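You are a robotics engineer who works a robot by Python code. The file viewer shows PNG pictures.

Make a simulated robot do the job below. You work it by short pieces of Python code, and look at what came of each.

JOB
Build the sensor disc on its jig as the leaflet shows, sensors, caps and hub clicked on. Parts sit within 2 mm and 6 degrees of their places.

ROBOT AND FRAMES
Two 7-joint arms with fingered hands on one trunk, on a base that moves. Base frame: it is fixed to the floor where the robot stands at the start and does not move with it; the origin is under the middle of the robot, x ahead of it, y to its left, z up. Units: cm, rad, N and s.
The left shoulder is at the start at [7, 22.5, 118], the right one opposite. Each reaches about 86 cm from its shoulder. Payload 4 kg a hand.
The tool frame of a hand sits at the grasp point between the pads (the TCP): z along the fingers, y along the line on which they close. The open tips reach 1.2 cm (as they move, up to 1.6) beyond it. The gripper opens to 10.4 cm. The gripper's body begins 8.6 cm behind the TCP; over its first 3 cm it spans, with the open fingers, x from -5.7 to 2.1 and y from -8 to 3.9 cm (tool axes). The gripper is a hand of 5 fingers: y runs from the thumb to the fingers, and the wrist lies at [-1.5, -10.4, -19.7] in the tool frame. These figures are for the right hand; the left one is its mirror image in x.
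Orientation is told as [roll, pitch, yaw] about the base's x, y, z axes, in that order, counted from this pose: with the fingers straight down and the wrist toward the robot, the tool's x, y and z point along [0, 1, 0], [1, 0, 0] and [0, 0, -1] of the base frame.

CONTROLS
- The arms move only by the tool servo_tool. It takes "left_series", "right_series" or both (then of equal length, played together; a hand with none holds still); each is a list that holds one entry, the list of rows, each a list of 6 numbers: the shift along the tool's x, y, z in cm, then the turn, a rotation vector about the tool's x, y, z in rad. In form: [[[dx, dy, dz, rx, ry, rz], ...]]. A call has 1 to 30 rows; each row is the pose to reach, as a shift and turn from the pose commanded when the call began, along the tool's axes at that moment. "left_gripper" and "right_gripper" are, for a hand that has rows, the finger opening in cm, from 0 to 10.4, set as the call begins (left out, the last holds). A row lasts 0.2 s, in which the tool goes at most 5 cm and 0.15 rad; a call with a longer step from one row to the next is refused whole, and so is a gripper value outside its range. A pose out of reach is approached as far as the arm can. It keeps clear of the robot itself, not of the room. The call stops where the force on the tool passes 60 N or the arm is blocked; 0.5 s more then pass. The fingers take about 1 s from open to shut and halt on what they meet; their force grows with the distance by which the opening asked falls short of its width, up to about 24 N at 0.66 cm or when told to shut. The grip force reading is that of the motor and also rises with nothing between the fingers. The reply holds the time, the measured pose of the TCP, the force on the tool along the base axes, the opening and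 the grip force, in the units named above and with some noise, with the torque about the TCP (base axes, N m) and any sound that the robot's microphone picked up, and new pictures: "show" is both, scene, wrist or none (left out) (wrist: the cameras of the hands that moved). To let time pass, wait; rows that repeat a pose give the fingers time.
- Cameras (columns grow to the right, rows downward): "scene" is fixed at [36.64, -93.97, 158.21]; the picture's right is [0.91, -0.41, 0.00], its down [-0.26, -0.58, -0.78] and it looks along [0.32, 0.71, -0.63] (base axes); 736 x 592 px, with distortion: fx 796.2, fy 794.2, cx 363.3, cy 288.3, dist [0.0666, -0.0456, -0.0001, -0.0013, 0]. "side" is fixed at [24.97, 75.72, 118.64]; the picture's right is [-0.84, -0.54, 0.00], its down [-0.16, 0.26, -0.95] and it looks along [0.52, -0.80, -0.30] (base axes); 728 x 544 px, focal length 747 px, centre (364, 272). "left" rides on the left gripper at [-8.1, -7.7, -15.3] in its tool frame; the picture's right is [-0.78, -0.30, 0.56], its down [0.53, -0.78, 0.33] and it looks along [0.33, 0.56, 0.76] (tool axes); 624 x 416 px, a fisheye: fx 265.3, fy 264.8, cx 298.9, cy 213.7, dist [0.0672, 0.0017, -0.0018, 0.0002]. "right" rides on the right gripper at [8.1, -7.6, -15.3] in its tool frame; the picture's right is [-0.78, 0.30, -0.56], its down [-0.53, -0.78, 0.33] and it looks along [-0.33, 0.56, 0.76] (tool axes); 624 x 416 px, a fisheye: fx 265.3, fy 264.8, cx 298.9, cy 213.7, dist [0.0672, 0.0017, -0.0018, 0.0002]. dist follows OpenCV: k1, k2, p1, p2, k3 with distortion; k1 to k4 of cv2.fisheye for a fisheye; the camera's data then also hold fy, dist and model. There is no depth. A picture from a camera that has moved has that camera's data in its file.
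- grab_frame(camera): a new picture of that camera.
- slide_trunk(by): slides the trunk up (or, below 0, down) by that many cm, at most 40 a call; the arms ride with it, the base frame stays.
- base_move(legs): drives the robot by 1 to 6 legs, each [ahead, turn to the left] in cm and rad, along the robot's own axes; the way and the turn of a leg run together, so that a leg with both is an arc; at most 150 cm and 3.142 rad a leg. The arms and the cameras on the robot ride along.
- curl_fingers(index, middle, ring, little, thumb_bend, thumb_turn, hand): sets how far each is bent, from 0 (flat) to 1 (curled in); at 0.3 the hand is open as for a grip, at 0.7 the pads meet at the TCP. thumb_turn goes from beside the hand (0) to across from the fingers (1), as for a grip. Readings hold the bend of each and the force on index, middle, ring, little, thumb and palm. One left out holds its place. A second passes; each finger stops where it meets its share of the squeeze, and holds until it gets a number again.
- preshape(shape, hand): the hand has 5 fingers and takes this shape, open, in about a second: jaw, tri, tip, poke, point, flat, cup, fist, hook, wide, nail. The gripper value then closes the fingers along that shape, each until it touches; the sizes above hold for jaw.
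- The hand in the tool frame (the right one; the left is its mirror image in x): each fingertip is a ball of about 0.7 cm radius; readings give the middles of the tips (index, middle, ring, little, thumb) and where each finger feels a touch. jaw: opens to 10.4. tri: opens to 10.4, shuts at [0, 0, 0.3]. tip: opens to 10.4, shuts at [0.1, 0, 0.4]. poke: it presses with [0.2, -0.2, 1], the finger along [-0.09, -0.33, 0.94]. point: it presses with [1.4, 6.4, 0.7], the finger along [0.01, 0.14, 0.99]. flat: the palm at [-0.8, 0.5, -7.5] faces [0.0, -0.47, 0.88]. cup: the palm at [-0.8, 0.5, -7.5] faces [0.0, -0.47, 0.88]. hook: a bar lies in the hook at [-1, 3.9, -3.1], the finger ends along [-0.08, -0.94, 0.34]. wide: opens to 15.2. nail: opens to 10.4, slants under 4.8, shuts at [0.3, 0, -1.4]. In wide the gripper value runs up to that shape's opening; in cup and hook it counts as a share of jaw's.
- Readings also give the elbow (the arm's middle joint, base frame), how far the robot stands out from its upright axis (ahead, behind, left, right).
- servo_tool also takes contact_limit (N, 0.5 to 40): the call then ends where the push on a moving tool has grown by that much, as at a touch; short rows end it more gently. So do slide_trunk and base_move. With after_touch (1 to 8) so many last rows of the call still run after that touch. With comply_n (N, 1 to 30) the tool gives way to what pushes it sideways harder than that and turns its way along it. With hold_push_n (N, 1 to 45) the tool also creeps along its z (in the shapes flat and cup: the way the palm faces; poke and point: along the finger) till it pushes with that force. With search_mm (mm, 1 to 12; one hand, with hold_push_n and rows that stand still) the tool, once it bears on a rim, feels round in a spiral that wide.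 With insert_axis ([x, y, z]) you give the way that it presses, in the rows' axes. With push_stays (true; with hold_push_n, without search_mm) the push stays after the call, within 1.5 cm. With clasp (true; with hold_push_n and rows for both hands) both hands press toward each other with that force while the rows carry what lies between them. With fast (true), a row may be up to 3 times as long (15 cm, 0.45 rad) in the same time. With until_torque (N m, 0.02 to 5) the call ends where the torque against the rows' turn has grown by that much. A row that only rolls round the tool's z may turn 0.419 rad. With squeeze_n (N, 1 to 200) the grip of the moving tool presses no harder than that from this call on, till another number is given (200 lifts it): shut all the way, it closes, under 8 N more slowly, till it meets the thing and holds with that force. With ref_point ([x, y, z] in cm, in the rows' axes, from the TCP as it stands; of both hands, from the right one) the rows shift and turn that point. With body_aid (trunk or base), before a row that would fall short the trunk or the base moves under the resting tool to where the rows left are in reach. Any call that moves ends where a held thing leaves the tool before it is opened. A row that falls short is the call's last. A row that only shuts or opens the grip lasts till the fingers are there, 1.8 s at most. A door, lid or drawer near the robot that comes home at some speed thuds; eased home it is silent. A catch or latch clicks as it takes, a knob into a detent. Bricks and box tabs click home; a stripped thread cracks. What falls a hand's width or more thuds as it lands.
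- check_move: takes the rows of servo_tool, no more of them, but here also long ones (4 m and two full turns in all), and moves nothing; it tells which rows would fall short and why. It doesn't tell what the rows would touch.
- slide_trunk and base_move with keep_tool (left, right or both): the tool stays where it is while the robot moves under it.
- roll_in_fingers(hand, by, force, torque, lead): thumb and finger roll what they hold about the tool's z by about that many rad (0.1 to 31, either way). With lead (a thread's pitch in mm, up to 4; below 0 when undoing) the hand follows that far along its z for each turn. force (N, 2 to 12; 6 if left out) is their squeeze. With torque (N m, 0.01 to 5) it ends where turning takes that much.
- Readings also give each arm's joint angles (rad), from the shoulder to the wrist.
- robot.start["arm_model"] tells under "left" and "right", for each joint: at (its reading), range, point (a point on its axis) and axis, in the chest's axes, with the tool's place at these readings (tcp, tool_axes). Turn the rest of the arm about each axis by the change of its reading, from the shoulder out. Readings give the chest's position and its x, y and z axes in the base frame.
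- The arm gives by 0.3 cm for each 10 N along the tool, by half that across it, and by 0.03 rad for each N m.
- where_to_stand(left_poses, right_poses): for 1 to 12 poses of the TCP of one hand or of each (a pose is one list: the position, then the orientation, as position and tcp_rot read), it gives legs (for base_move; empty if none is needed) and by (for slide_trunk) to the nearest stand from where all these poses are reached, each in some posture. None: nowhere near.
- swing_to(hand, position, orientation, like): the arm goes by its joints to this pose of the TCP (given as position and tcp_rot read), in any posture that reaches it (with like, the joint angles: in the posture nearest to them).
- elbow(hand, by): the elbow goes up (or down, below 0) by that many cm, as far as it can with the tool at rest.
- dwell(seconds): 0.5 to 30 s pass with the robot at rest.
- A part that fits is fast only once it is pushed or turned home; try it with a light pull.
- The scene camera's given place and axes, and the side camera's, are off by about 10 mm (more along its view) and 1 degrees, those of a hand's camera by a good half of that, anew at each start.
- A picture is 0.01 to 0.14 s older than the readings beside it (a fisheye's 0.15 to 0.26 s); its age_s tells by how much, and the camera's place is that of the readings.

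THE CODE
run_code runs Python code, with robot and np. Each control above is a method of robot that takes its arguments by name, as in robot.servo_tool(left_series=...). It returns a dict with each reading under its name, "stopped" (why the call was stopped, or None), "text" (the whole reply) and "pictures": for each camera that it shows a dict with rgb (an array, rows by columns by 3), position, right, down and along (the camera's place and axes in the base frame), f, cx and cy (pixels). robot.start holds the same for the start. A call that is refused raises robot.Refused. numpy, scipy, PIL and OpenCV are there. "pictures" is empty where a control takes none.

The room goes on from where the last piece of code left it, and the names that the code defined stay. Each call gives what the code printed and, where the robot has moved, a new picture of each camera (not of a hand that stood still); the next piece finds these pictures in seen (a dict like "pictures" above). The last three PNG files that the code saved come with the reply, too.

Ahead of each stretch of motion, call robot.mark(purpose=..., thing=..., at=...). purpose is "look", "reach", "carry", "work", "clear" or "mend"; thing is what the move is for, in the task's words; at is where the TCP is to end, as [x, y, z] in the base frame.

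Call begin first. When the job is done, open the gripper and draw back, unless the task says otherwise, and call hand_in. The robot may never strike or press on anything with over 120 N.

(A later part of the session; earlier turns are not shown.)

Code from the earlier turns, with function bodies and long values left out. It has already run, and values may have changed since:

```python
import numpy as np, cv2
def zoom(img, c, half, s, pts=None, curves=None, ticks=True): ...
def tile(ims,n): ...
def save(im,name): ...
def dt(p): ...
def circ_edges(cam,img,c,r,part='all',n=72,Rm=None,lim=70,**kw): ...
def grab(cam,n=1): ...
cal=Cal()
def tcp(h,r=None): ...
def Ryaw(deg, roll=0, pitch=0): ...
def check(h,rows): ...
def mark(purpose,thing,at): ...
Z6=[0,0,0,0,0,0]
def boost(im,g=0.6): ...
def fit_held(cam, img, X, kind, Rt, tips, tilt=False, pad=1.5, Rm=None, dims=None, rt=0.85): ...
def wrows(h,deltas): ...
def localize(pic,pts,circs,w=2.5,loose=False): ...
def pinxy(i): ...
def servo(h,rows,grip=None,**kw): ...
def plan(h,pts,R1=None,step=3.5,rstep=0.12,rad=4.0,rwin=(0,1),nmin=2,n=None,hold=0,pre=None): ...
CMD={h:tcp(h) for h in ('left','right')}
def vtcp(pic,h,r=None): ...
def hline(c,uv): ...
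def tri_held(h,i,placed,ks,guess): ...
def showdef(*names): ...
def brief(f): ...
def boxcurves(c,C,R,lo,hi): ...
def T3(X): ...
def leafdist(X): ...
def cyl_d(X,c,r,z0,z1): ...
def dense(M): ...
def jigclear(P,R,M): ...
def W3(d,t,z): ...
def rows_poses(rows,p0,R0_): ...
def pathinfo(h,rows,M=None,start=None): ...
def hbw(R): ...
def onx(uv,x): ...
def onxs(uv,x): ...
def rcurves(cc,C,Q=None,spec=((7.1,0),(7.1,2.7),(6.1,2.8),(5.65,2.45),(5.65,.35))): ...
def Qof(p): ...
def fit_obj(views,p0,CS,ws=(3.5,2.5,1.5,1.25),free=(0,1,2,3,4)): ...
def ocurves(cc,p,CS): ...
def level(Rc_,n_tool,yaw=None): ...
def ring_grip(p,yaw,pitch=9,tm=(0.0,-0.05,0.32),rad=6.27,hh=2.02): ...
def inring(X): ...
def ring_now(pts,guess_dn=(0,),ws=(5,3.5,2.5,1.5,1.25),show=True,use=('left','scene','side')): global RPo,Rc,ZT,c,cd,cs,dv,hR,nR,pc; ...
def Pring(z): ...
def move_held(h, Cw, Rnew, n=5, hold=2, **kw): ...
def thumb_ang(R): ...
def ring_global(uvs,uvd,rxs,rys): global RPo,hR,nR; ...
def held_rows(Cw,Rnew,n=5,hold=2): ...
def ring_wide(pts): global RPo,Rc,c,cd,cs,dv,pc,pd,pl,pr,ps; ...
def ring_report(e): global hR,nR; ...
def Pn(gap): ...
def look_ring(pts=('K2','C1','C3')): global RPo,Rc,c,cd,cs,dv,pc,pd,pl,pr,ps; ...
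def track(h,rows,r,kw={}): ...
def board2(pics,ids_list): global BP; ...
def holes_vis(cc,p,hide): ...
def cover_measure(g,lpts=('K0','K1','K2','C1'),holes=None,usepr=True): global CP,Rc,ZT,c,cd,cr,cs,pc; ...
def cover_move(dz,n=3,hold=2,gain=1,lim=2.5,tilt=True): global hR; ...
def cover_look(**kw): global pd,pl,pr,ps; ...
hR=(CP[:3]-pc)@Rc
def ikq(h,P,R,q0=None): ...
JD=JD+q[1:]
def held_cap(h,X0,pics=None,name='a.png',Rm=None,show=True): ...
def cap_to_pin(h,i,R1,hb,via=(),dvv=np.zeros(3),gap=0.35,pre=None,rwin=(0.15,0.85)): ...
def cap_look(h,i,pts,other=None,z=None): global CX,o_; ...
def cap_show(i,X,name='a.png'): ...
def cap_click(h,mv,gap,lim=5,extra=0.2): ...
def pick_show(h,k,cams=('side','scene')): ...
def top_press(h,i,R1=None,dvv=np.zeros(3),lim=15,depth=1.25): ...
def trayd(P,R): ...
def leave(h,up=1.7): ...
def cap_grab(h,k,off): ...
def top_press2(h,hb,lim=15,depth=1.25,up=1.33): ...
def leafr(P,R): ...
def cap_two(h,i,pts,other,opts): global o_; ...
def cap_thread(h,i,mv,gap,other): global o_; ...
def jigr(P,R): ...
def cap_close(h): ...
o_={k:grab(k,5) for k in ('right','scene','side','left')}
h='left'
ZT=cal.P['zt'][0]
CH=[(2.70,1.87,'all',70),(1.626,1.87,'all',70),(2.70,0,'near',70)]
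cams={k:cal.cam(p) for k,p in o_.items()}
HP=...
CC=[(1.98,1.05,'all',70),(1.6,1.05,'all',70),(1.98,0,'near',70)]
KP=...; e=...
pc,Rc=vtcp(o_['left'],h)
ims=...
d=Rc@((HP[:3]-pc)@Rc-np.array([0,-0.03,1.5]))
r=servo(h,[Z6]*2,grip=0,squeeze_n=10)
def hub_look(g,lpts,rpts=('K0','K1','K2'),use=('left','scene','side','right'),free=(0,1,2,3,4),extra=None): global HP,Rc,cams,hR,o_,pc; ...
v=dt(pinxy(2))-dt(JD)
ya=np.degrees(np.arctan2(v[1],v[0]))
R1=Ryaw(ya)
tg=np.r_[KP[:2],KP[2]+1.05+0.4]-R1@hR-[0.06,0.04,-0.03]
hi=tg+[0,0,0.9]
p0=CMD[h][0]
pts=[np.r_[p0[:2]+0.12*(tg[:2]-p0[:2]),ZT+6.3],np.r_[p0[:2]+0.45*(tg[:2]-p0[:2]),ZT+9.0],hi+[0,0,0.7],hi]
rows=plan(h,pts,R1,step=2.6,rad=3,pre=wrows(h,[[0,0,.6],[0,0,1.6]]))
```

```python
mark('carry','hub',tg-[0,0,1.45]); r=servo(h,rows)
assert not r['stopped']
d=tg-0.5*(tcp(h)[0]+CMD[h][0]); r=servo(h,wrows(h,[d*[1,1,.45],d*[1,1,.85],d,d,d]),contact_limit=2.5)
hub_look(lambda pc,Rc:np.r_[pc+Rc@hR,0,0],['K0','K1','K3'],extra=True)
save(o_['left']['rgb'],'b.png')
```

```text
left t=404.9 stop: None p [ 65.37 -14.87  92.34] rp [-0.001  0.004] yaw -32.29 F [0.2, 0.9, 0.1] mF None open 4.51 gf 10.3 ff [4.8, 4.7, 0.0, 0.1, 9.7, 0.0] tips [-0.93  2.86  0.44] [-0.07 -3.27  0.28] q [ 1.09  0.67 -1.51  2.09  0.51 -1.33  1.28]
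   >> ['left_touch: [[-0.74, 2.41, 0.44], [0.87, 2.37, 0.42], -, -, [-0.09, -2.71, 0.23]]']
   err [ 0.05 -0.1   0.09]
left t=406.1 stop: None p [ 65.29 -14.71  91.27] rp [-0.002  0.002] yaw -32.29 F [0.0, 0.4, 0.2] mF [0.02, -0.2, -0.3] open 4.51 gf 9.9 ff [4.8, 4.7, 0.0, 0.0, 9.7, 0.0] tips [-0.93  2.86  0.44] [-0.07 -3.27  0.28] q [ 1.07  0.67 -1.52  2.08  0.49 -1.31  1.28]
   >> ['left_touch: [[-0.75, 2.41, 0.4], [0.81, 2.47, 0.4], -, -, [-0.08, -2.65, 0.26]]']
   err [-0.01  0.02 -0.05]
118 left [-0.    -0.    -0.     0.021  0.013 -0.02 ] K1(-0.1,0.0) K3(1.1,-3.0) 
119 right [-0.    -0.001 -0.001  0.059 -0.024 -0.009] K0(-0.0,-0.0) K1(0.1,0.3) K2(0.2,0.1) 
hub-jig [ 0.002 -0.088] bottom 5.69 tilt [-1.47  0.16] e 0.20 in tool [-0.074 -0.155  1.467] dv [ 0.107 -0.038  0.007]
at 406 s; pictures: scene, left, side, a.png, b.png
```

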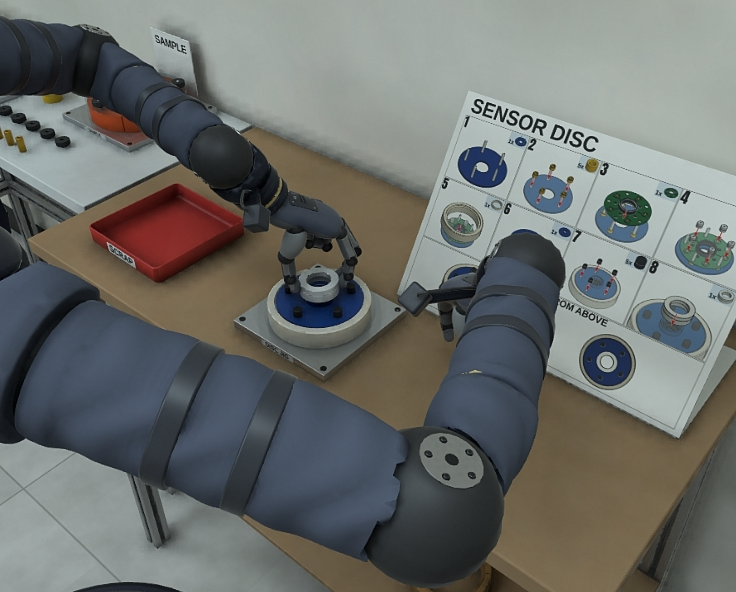

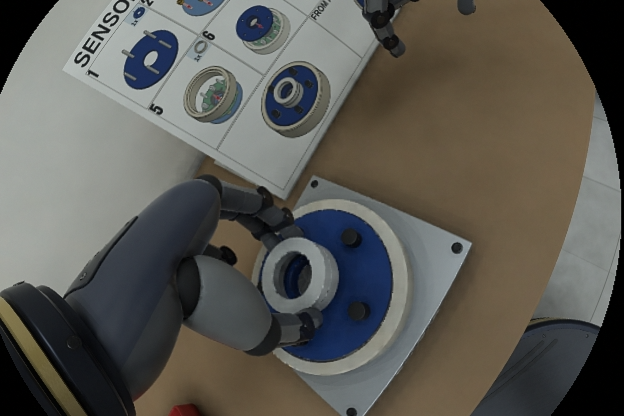

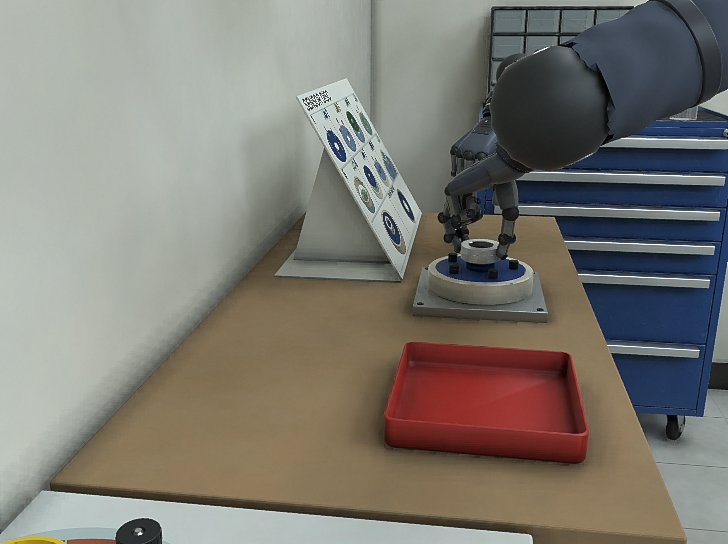

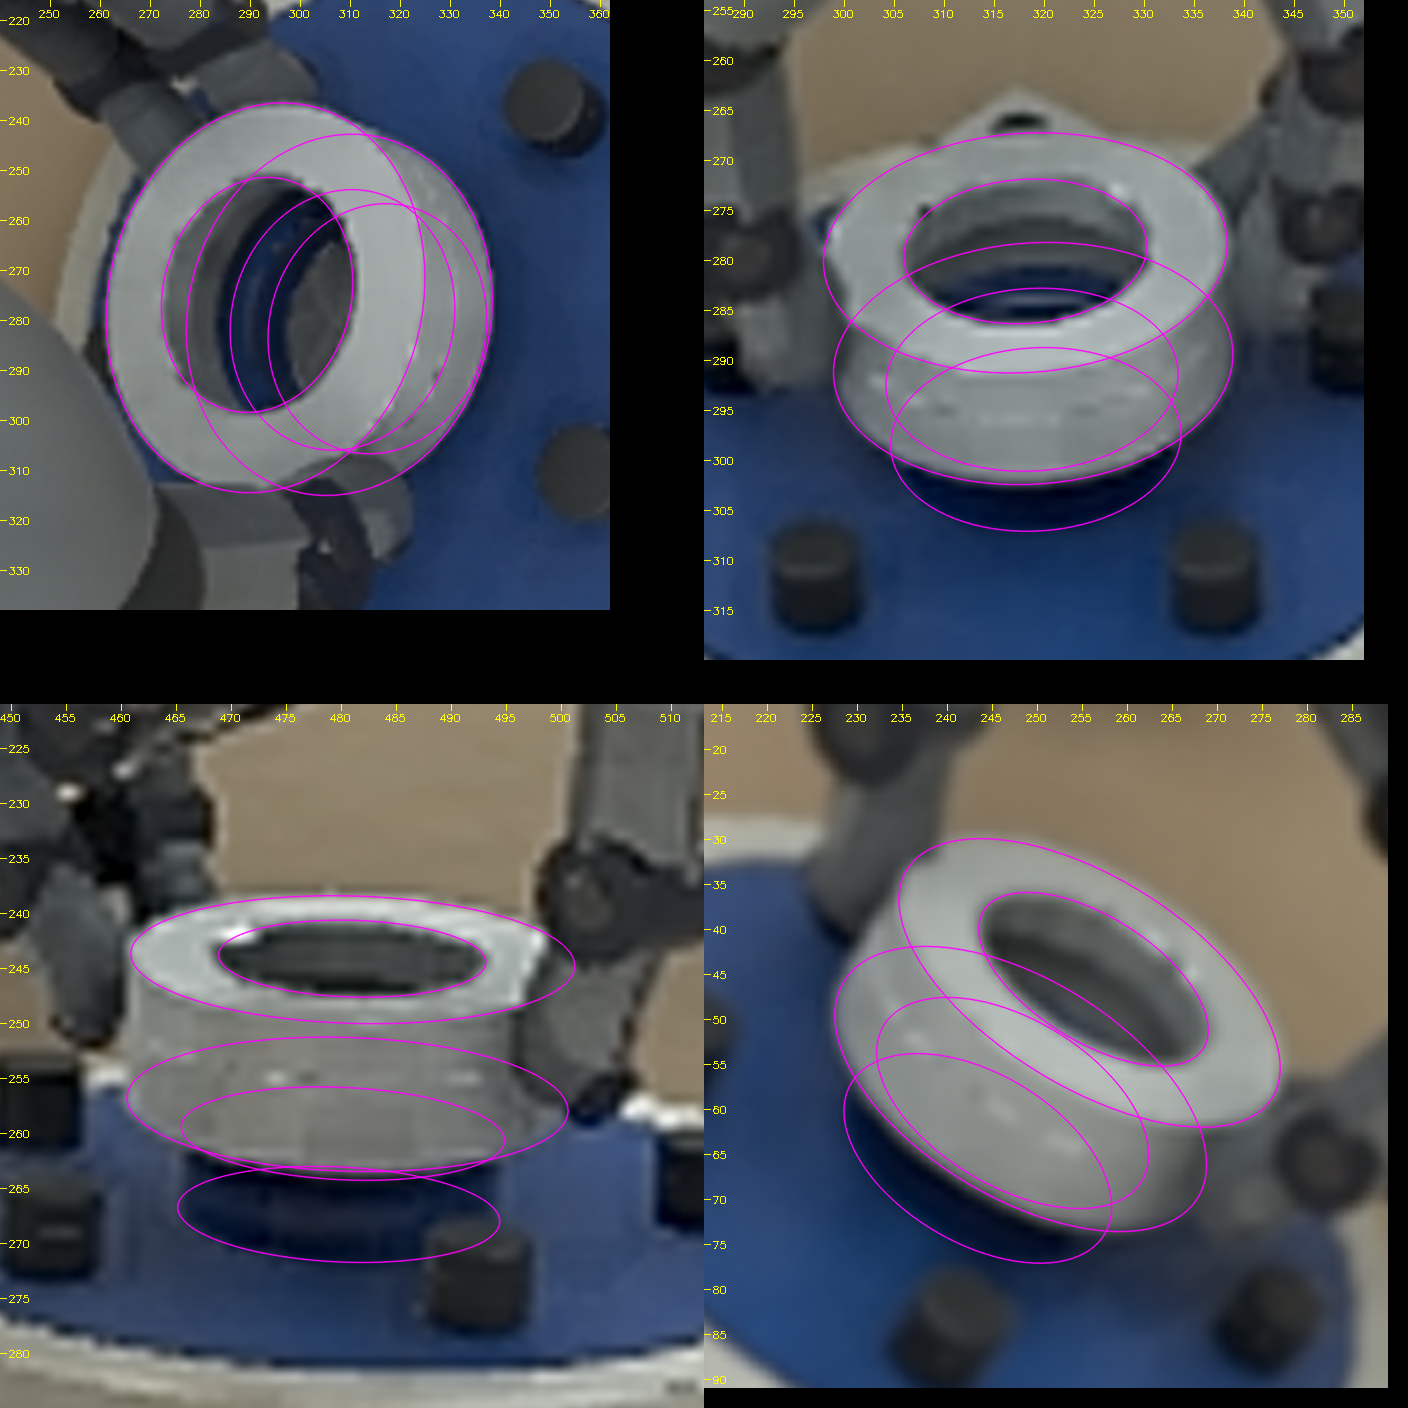

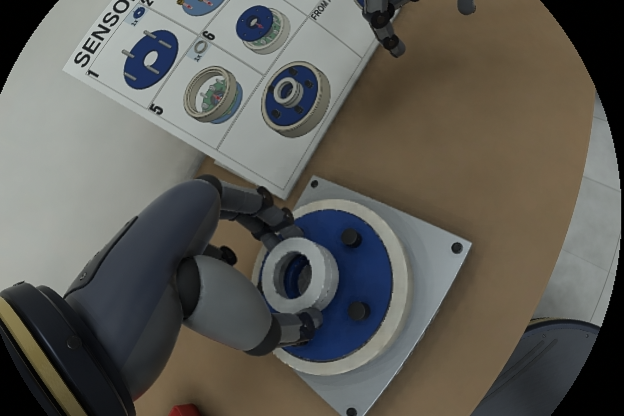

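```python
Rn=Qof(HP*[1,1,1,0.9,0.9]).T@Rc
rows=held_rows(np.r_[KP[:2],ZT+5.45],Rn,n=3,hold=0); l=np.array(rows[-1]); dn=np.array([0,0,-1.0])@Rc
for z in np.linspace(0,1.15,8)[1:]: rows.append([*(l[:3]+dn*z).round(4).tolist(),*l[3:].tolist()])
mark('work','hub',tcp(h)[0]+[0,0.09,-1.4])
r=servo(h,rows,contact_limit=4)
hub_look(lambda pc,Rc:np.r_[pc+Rc@hR,0,0],['K1','K2'],extra=False)
```

```text
left t=408.4 stop: None p [ 65.28 -14.72  90.08] rp [0.025 0.004] yaw -32.35 F [0.5, -0.4, 1.0] mF None open 4.51 gf 10.3 ff [5.0, 5.0, 0.1, 0.0, 9.6, 0.1] tips [-0.93  2.86  0.44] [-0.07 -3.27  0.28] q [ 1.05  0.66 -1.54  2.05  0.46 -1.31  1.28]
   >> ['left_touch: [[-0.68, 2.39, 0.38], [0.83, 2.41, 0.45], -, -, [-0.12, -2.73, 0.22]]']
   err [-0.01 -0.05  0.16]
120 left [-0.    -0.001  0.     0.032  0.005  0.031] K1(0.0,-0.0) K2(-0.1,-0.1) 
121 right [-0.    -0.001 -0.001  0.057 -0.023 -0.008] K0(-0.0,-0.1) K1(0.1,0.3) K2(0.2,0.1) 
hub-jig [0.009 0.02 ] bottom 4.41 tilt [-0.22 -0.03] e 0.23 in tool [-0.077 -0.143  1.469] dv [ 0.108  0.052 -0.085]
at 408 s; pictures: scene, left, side, a.png
```

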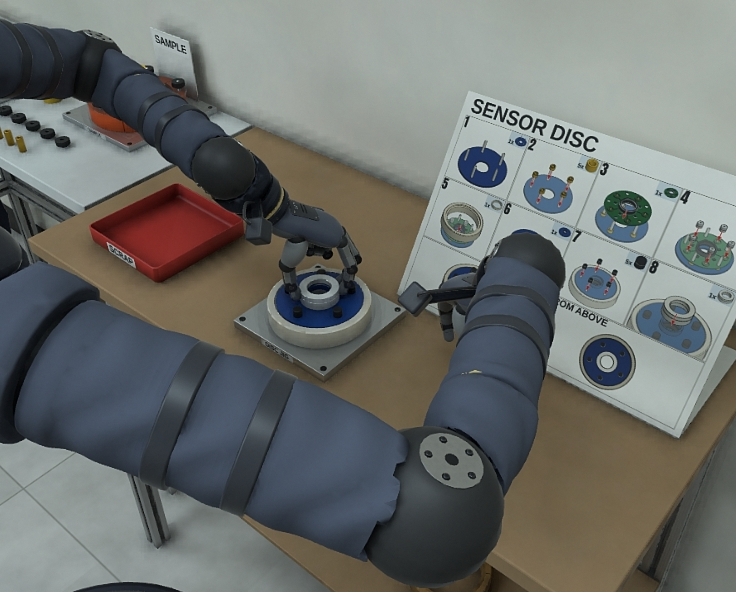

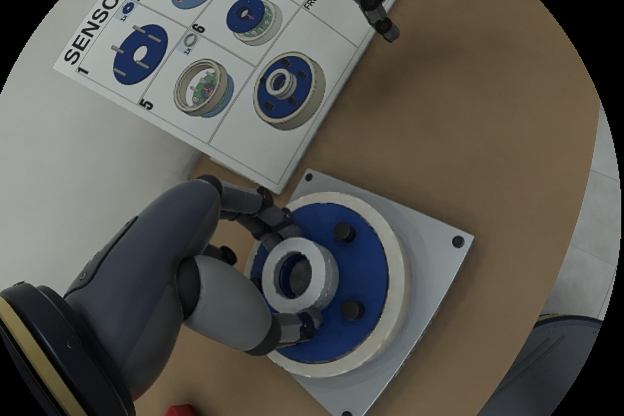

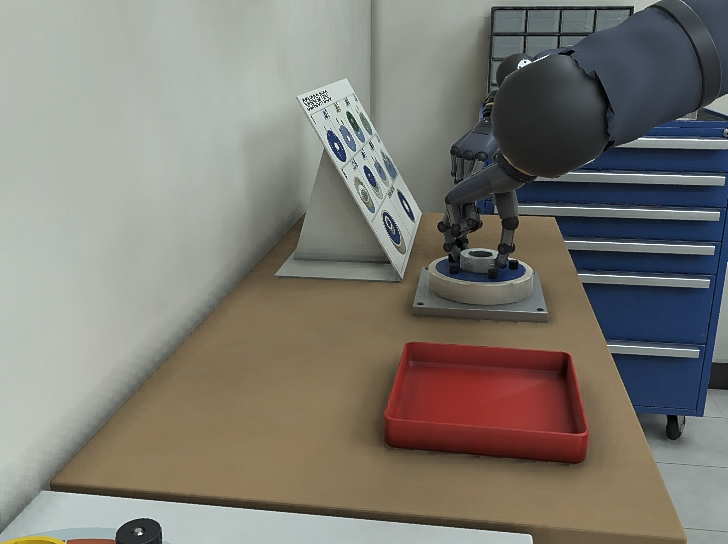

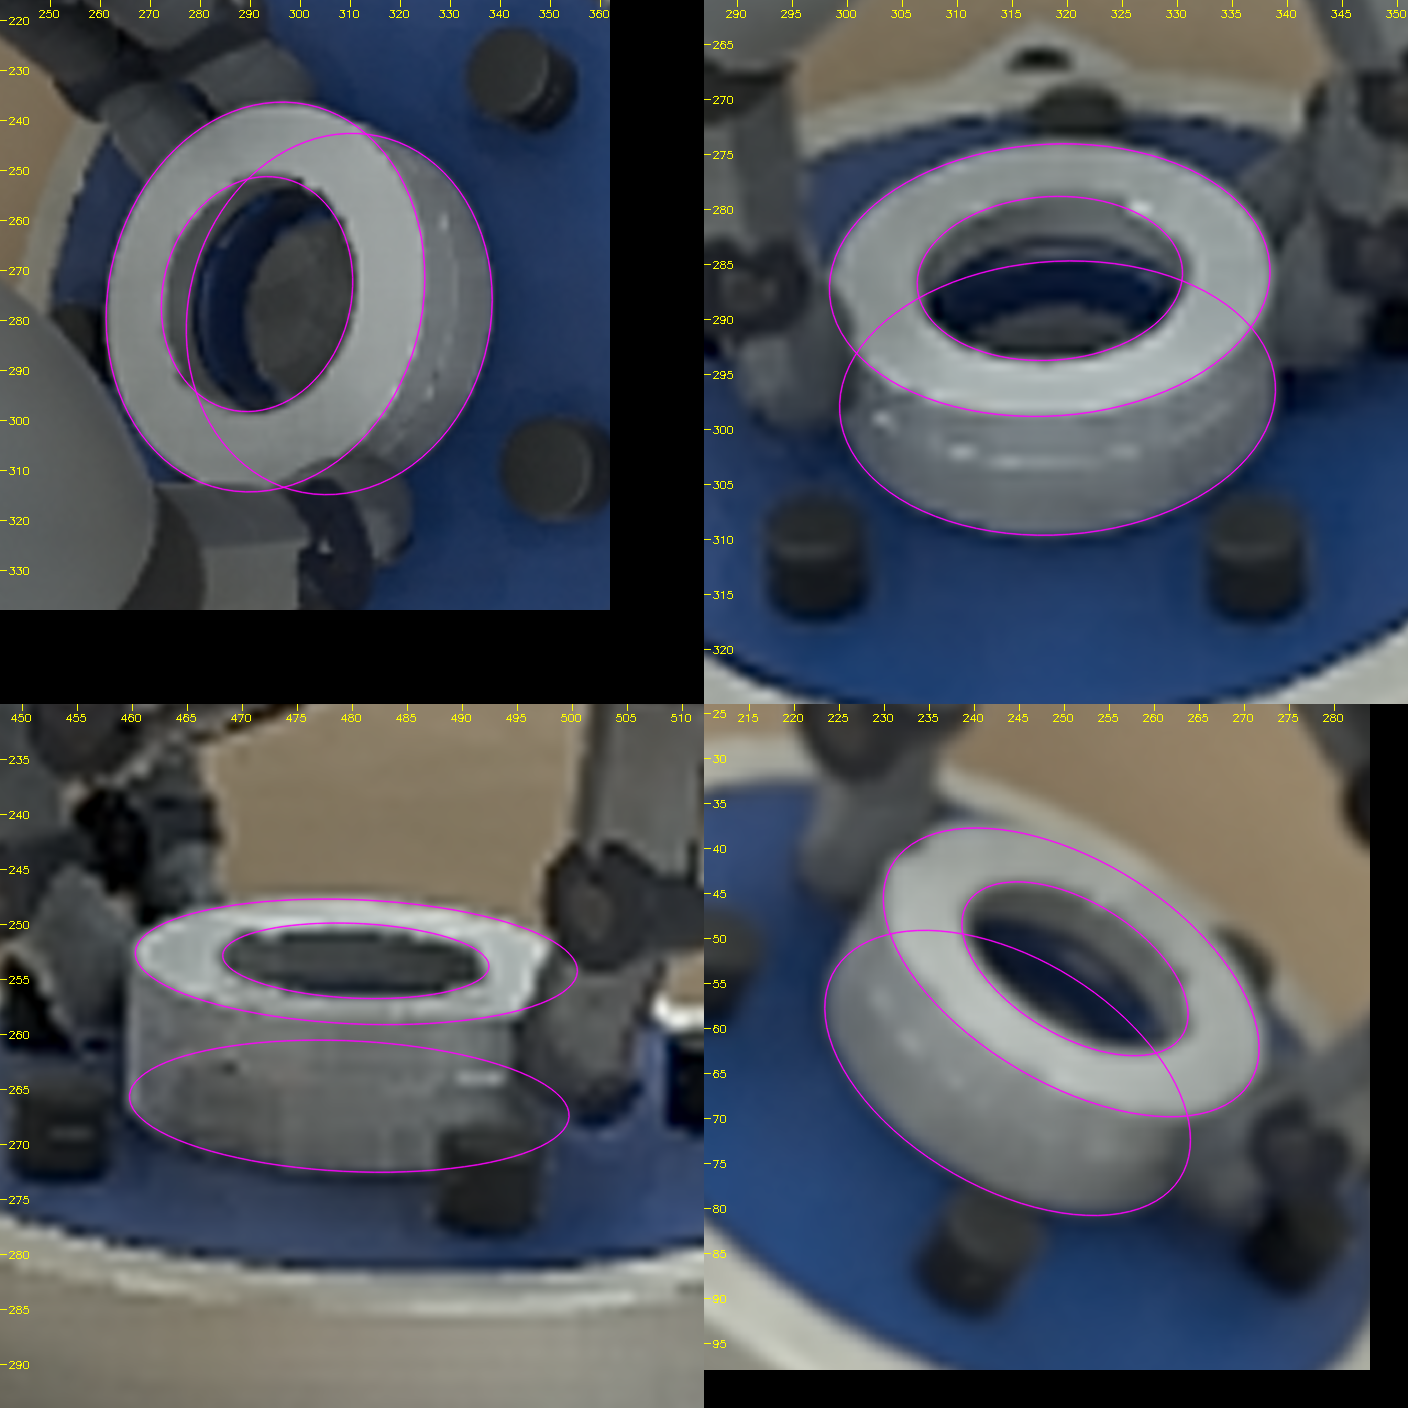

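```python
mark('work','hub',tcp(h)[0]+[0,0,-0.15])
r=servo(h,[Z6]+wrows(h,[[0,0,-z] for z in (0.12,0.26,0.4,0.54,0.68,0.8)]),grip=0,squeeze_n=16,contact_limit=16)
print(r['left_fingertips'])
hub_look(lambda pc,Rc:HP,['K1','K2'],extra=False)
```

```text
left t=409.9 stop: None p [ 65.33 -14.69  89.77] rp [ 0.022 -0.001] yaw -32.40 F [-2.1, 0.1, 11.3] mF None open 4.47 gf 16.0 ff [7.1, 8.0, 0.0, 0.1, 17.9, 0.1] tips [-0.84  2.86  0.44] [-0.06 -3.18  0.33] q [ 1.04  0.65 -1.54  2.04  0.44 -1.3   1.28]
   >> ['left_touch: [[-0.69, 2.4, 0.42], [0.86, 2.4, 0.25], -, -, [-0.08, -2.78, 0.3]]', 'heard: snap']
   err [ 0.04 -0.01  0.62]
[[-0.84, 2.86, 0.44], [0.91, 2.78, 0.33], [2.52, -0.41, -6.49], [3.66, -0.62, -6.98], [-0.06, -3.18, 0.33]]
122 left [-0.     0.001  0.    -0.05  -0.02  -0.011] K1(0.1,0.0) K2(-0.0,0.0) 
123 right [-0.001 -0.001 -0.001  0.062 -0.009 -0.008] K0(-0.1,0.1) K1(0.3,0.0) K2(0.2,0.2) 
hub-jig [-0.005  0.   ] bottom 4.28 tilt [-0.2  -0.22] e 0.20 in tool [-0.035 -0.157  1.369] dv [ 0.048 -0.037 -0.004]
at 410 s; pictures: scene, side, a.png
```

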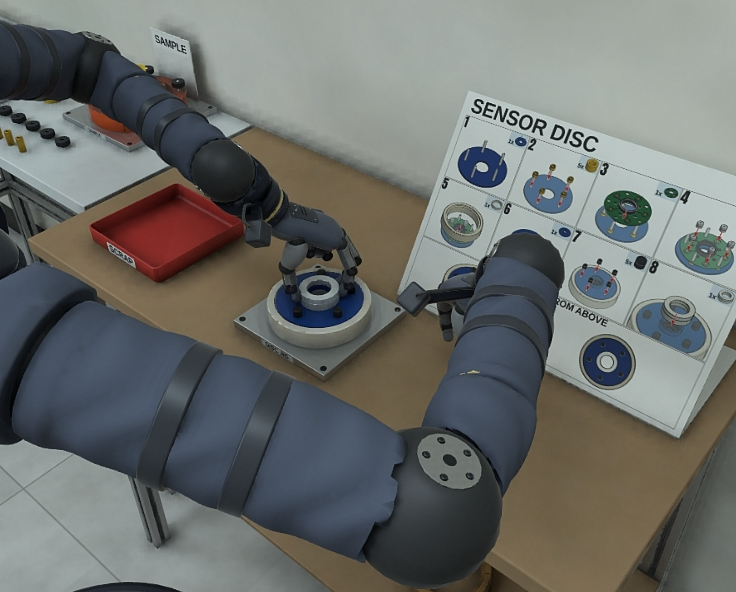

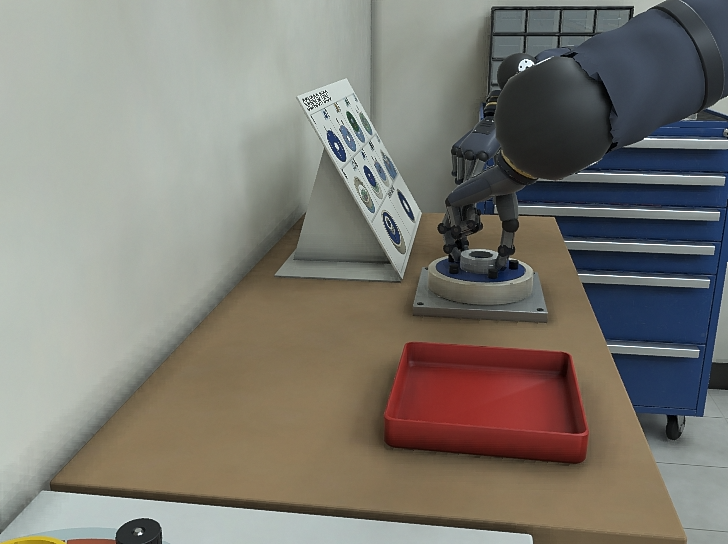

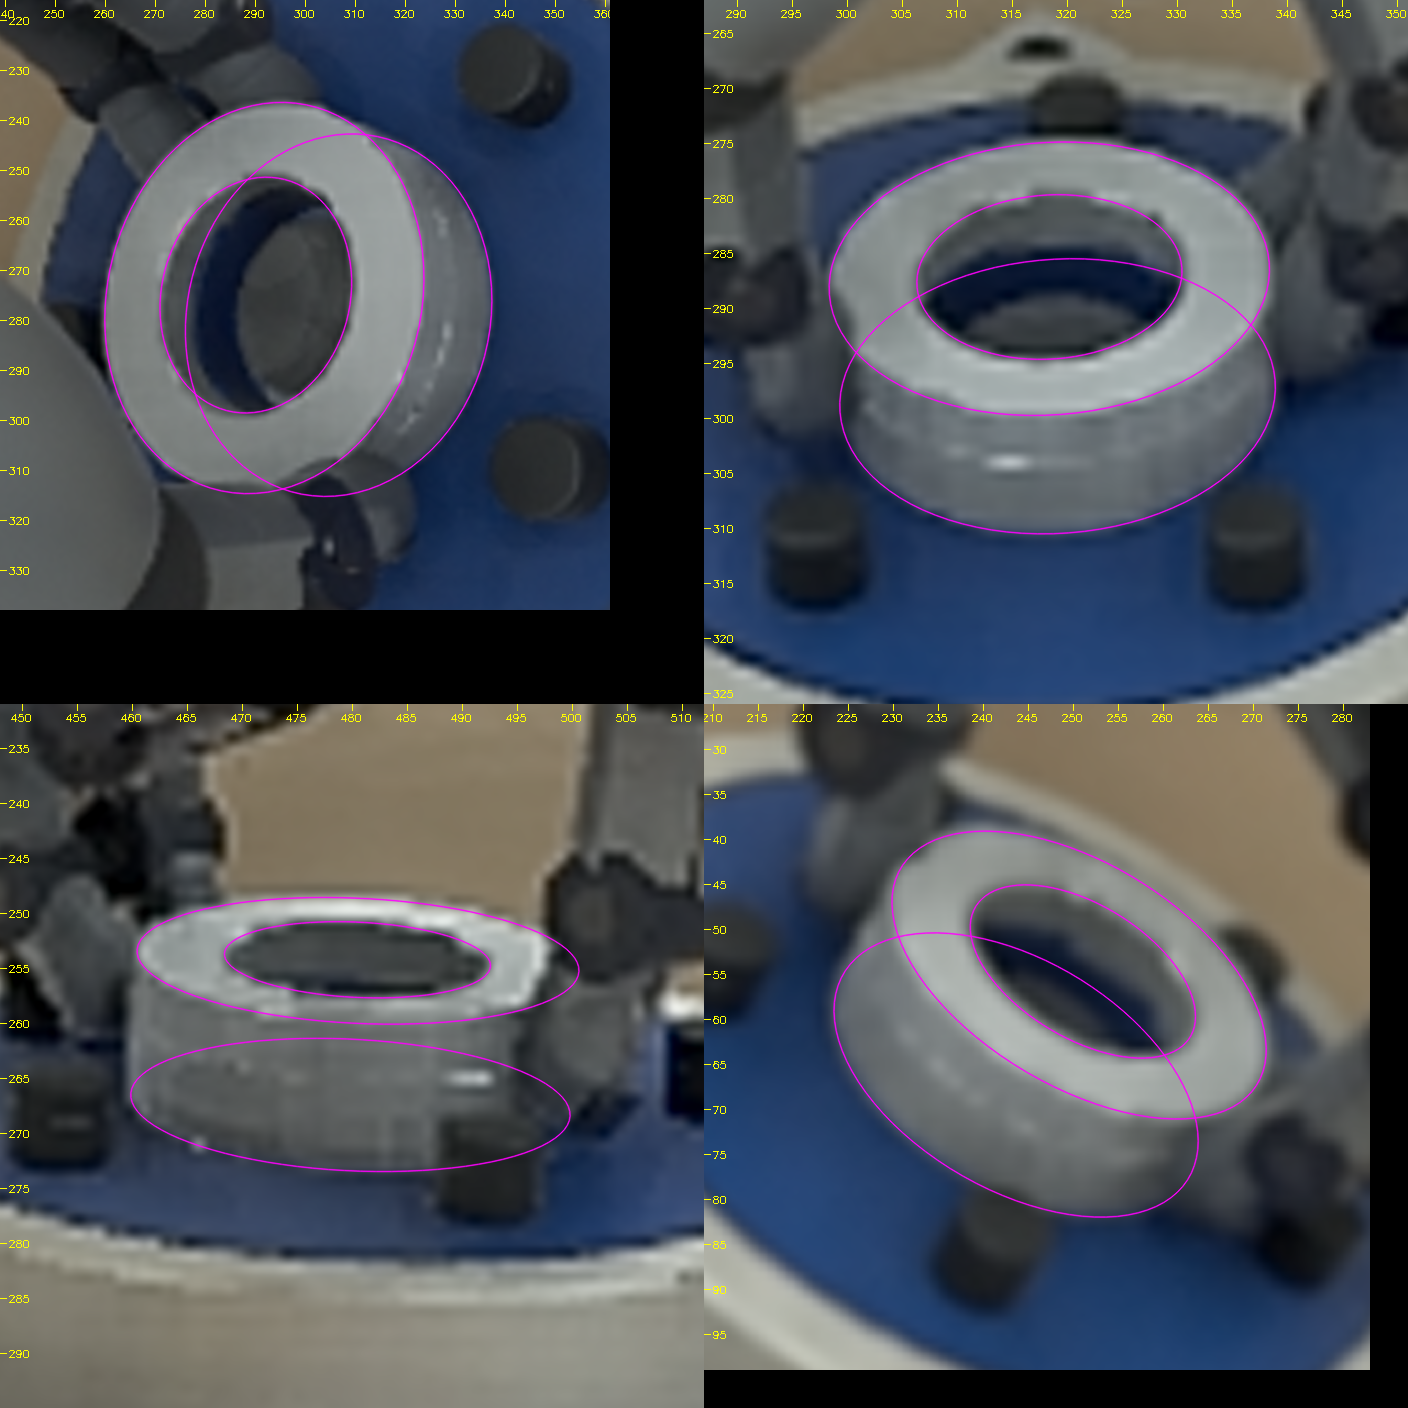

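```python
mark('clear','hub',tcp(h)[0]+[0,0,3])
r=servo(h,wrows(h,[[0,0,0.4],[0,0,0.62],[0,0,0.75]]),grip=5.3)
print(r['left_fingertips'],r['left_finger forces'])
if max(r['left_finger forces'])<0.6:
    r=servo(h,wrows(h,[[0,0,0.5],[0,0,1.4],[0,0,2.8]]))
    assert not r['stopped']
    CMD[h]=(tcp(h)[0].copy(),CMD[h][1]); tg=W3(53,-20,13.0); mark('clear','hub',tg)
    rows=plan(h,[W3(53,-37,11.5),tg],Ryaw(-32),step=3.6,rad=4,hold=2); print(check(h,rows))
```

```text
left t=411.0 stop: None p [ 65.29 -14.64  89.87] rp [0.023 0.006] yaw -32.35 F [0.2, 0.1, -0.3] mF None open 5.3 gf 0.0 ff [0.0, 0.0, 0.0, 0.0, 0.1, 0.1] tips [-0.88  3.31  0.37] [-0.12 -3.58  0.29] q [ 1.05  0.65 -1.53  2.05  0.45 -1.31  1.28]
   err [-0.    0.04 -0.03]
[[-0.88, 3.31, 0.37], [0.88, 3.2, 0.39], [2.5, -0.59, -6.5], [3.66, -0.62, -6.98], [-0.12, -3.58, 0.29]] [0.0, 0.0, 0.0, 0.0, 0.1, 0.1]
left t=412.1 stop: None p [ 65.24 -14.61  92.75] rp [0.023 0.004] yaw -32.35 F [0.3, -0.3, 1.3] mF None open 5.33 gf 0.0 ff [0.0, 0.0, 0.0, 0.0, 0.0, 0.1] tips [-0.77  3.33  0.37] [-0.03 -3.51  0.36] q [ 1.1   0.66 -1.51  2.09  0.51 -1.36  1.27]
   err [-0.04  0.06  0.05]
every row is in reach
left fingertips at the last pose, as now bent (base frame): [[59.7, 2.8, 96.6], [60.0, 4.5, 96.6], [56.1, 6.6, 102.5], [56.2, 7.7, 103.2], [53.1, 4.5, 96.7]]
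at 412 s; pictures: scene, left, side
```

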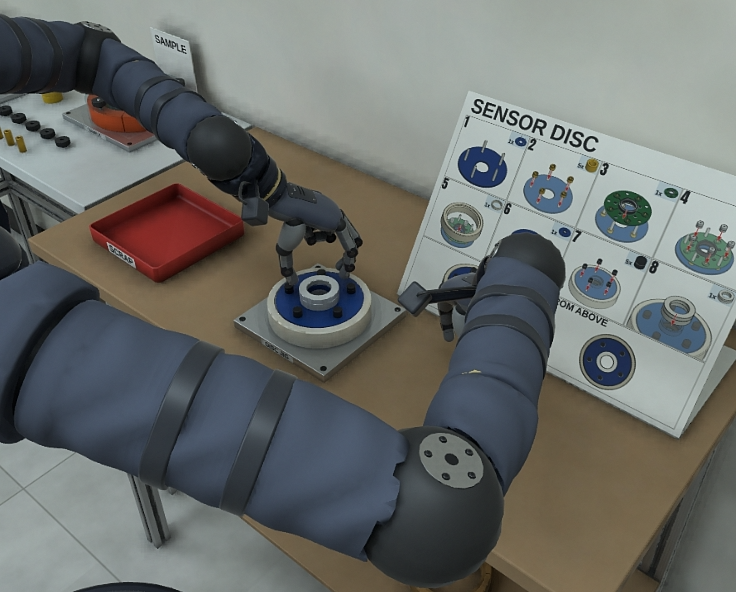

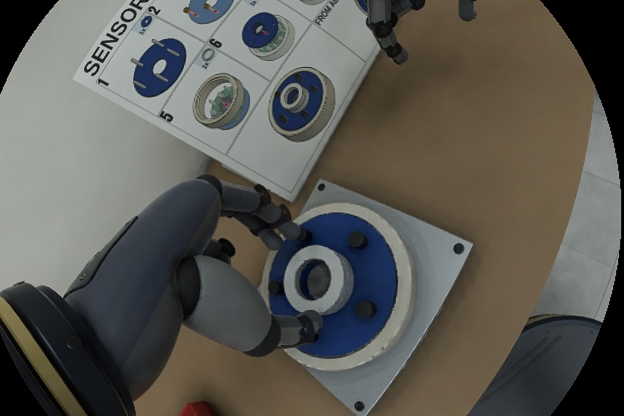

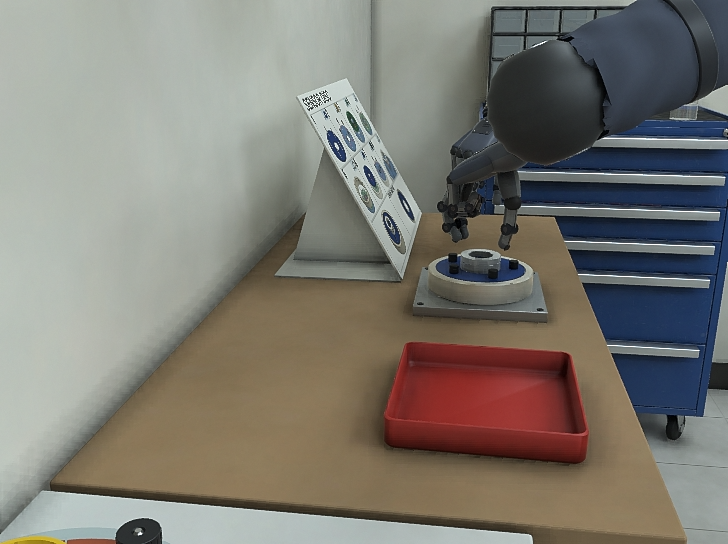

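```python
r=servo(h,rows,grip=9.0)
hub_look(lambda pc,Rc:HP,['K0','K1','K3'],extra=False)
ZT=cal.P['zt'][0]
for i in range(5):
    out=[]
    for k in ('left','scene','right'):
        try:
            X,Q,e=fit_held(cams[k],o_[k]['f32'],np.r_[pinxy(i),ZT+4.3],'C',None,np.array([[0,0,0.],[0,0,1.]]),pad=2.0,rt=0.1); out.append((k,(X[:2]-pinxy(i)).round(2).tolist()))
        except Exception as ex: out.append((k,str(ex)[:30]))
    print(i,out)
RCv=[(7.05,4.27,'all',70),(6.05,4.27,'all',70)]
ims=[]
for k in o_:
    cc=cams[k]; X=np.r_[JD,ZT+3.8]; s=np.linalg.norm(cc.proj(X)-cc.proj(X+cc.R[:,0])); hf=int(round(8.5*s))
    ims.append(zoom(boost(o_[k]['f32'],.7),cc.proj(X),hf,max(3,int(380/hf))))
save(tile(ims,2),'b.png')
```

```text
left t=414.2 stop: None p [56.61  4.13 97.06] rp [ 0.003 -0.005] yaw -31.89 F [0.2, 0.3, 0.3] mF [-0.03, 0.03, 0.09] open 9.08 gf 0.0 ff [0.1, 0.0, 0.1, 0.1, 0.1, 0.0] tips [-0.82  5.26  0.45] [ 0.   -5.22  0.32] q [ 1.06  1.44 -1.44  2.41  0.68 -0.95  1.02]
   err [ 0.11  0.02 -0.06]
124 left [-0.001 -0.    -0.    -0.024  0.     0.03 ] K0(0.1,0.2) K1(0.0,-0.2) K3(-0.1,-0.0) 
125 right [ 0.     0.     0.001 -0.027 -0.017  0.011] K0(-0.1,-0.1) K1(-0.3,0.0) K2(0.3,0.0) 
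hub-jig [0.011 0.012] bottom 4.27 tilt [-0.17 -0.09] e 0.15 in tool [-17.585  10.918   8.64 ] dv [-0.085 -0.048 -0.041]
0 [('left', [-0.04, 0.07]), ('scene', [-0.02, 0.06]), ('right', [-0.02, 0.07])]
1 [('left', [-0.03, 0.0]), ('scene', [-0.02, 0.05]), ('right', [-0.02, 0.02])]
2 [('left', [0.5, -0.26]), ('scene', [0.03, 0.01]), ('right', [0.01, 0.0])]
3 [('left', [0.04, 0.03]), ('scene', [0.01, -0.04]), ('right', [-0.19, -0.49])]
4 [('left', [0.02, 0.06]), ('scene', [-0.0, 0.22]), ('right', [0.06, -0.07])]
at 414 s; pictures: scene, left, side, a.png, b.png
```

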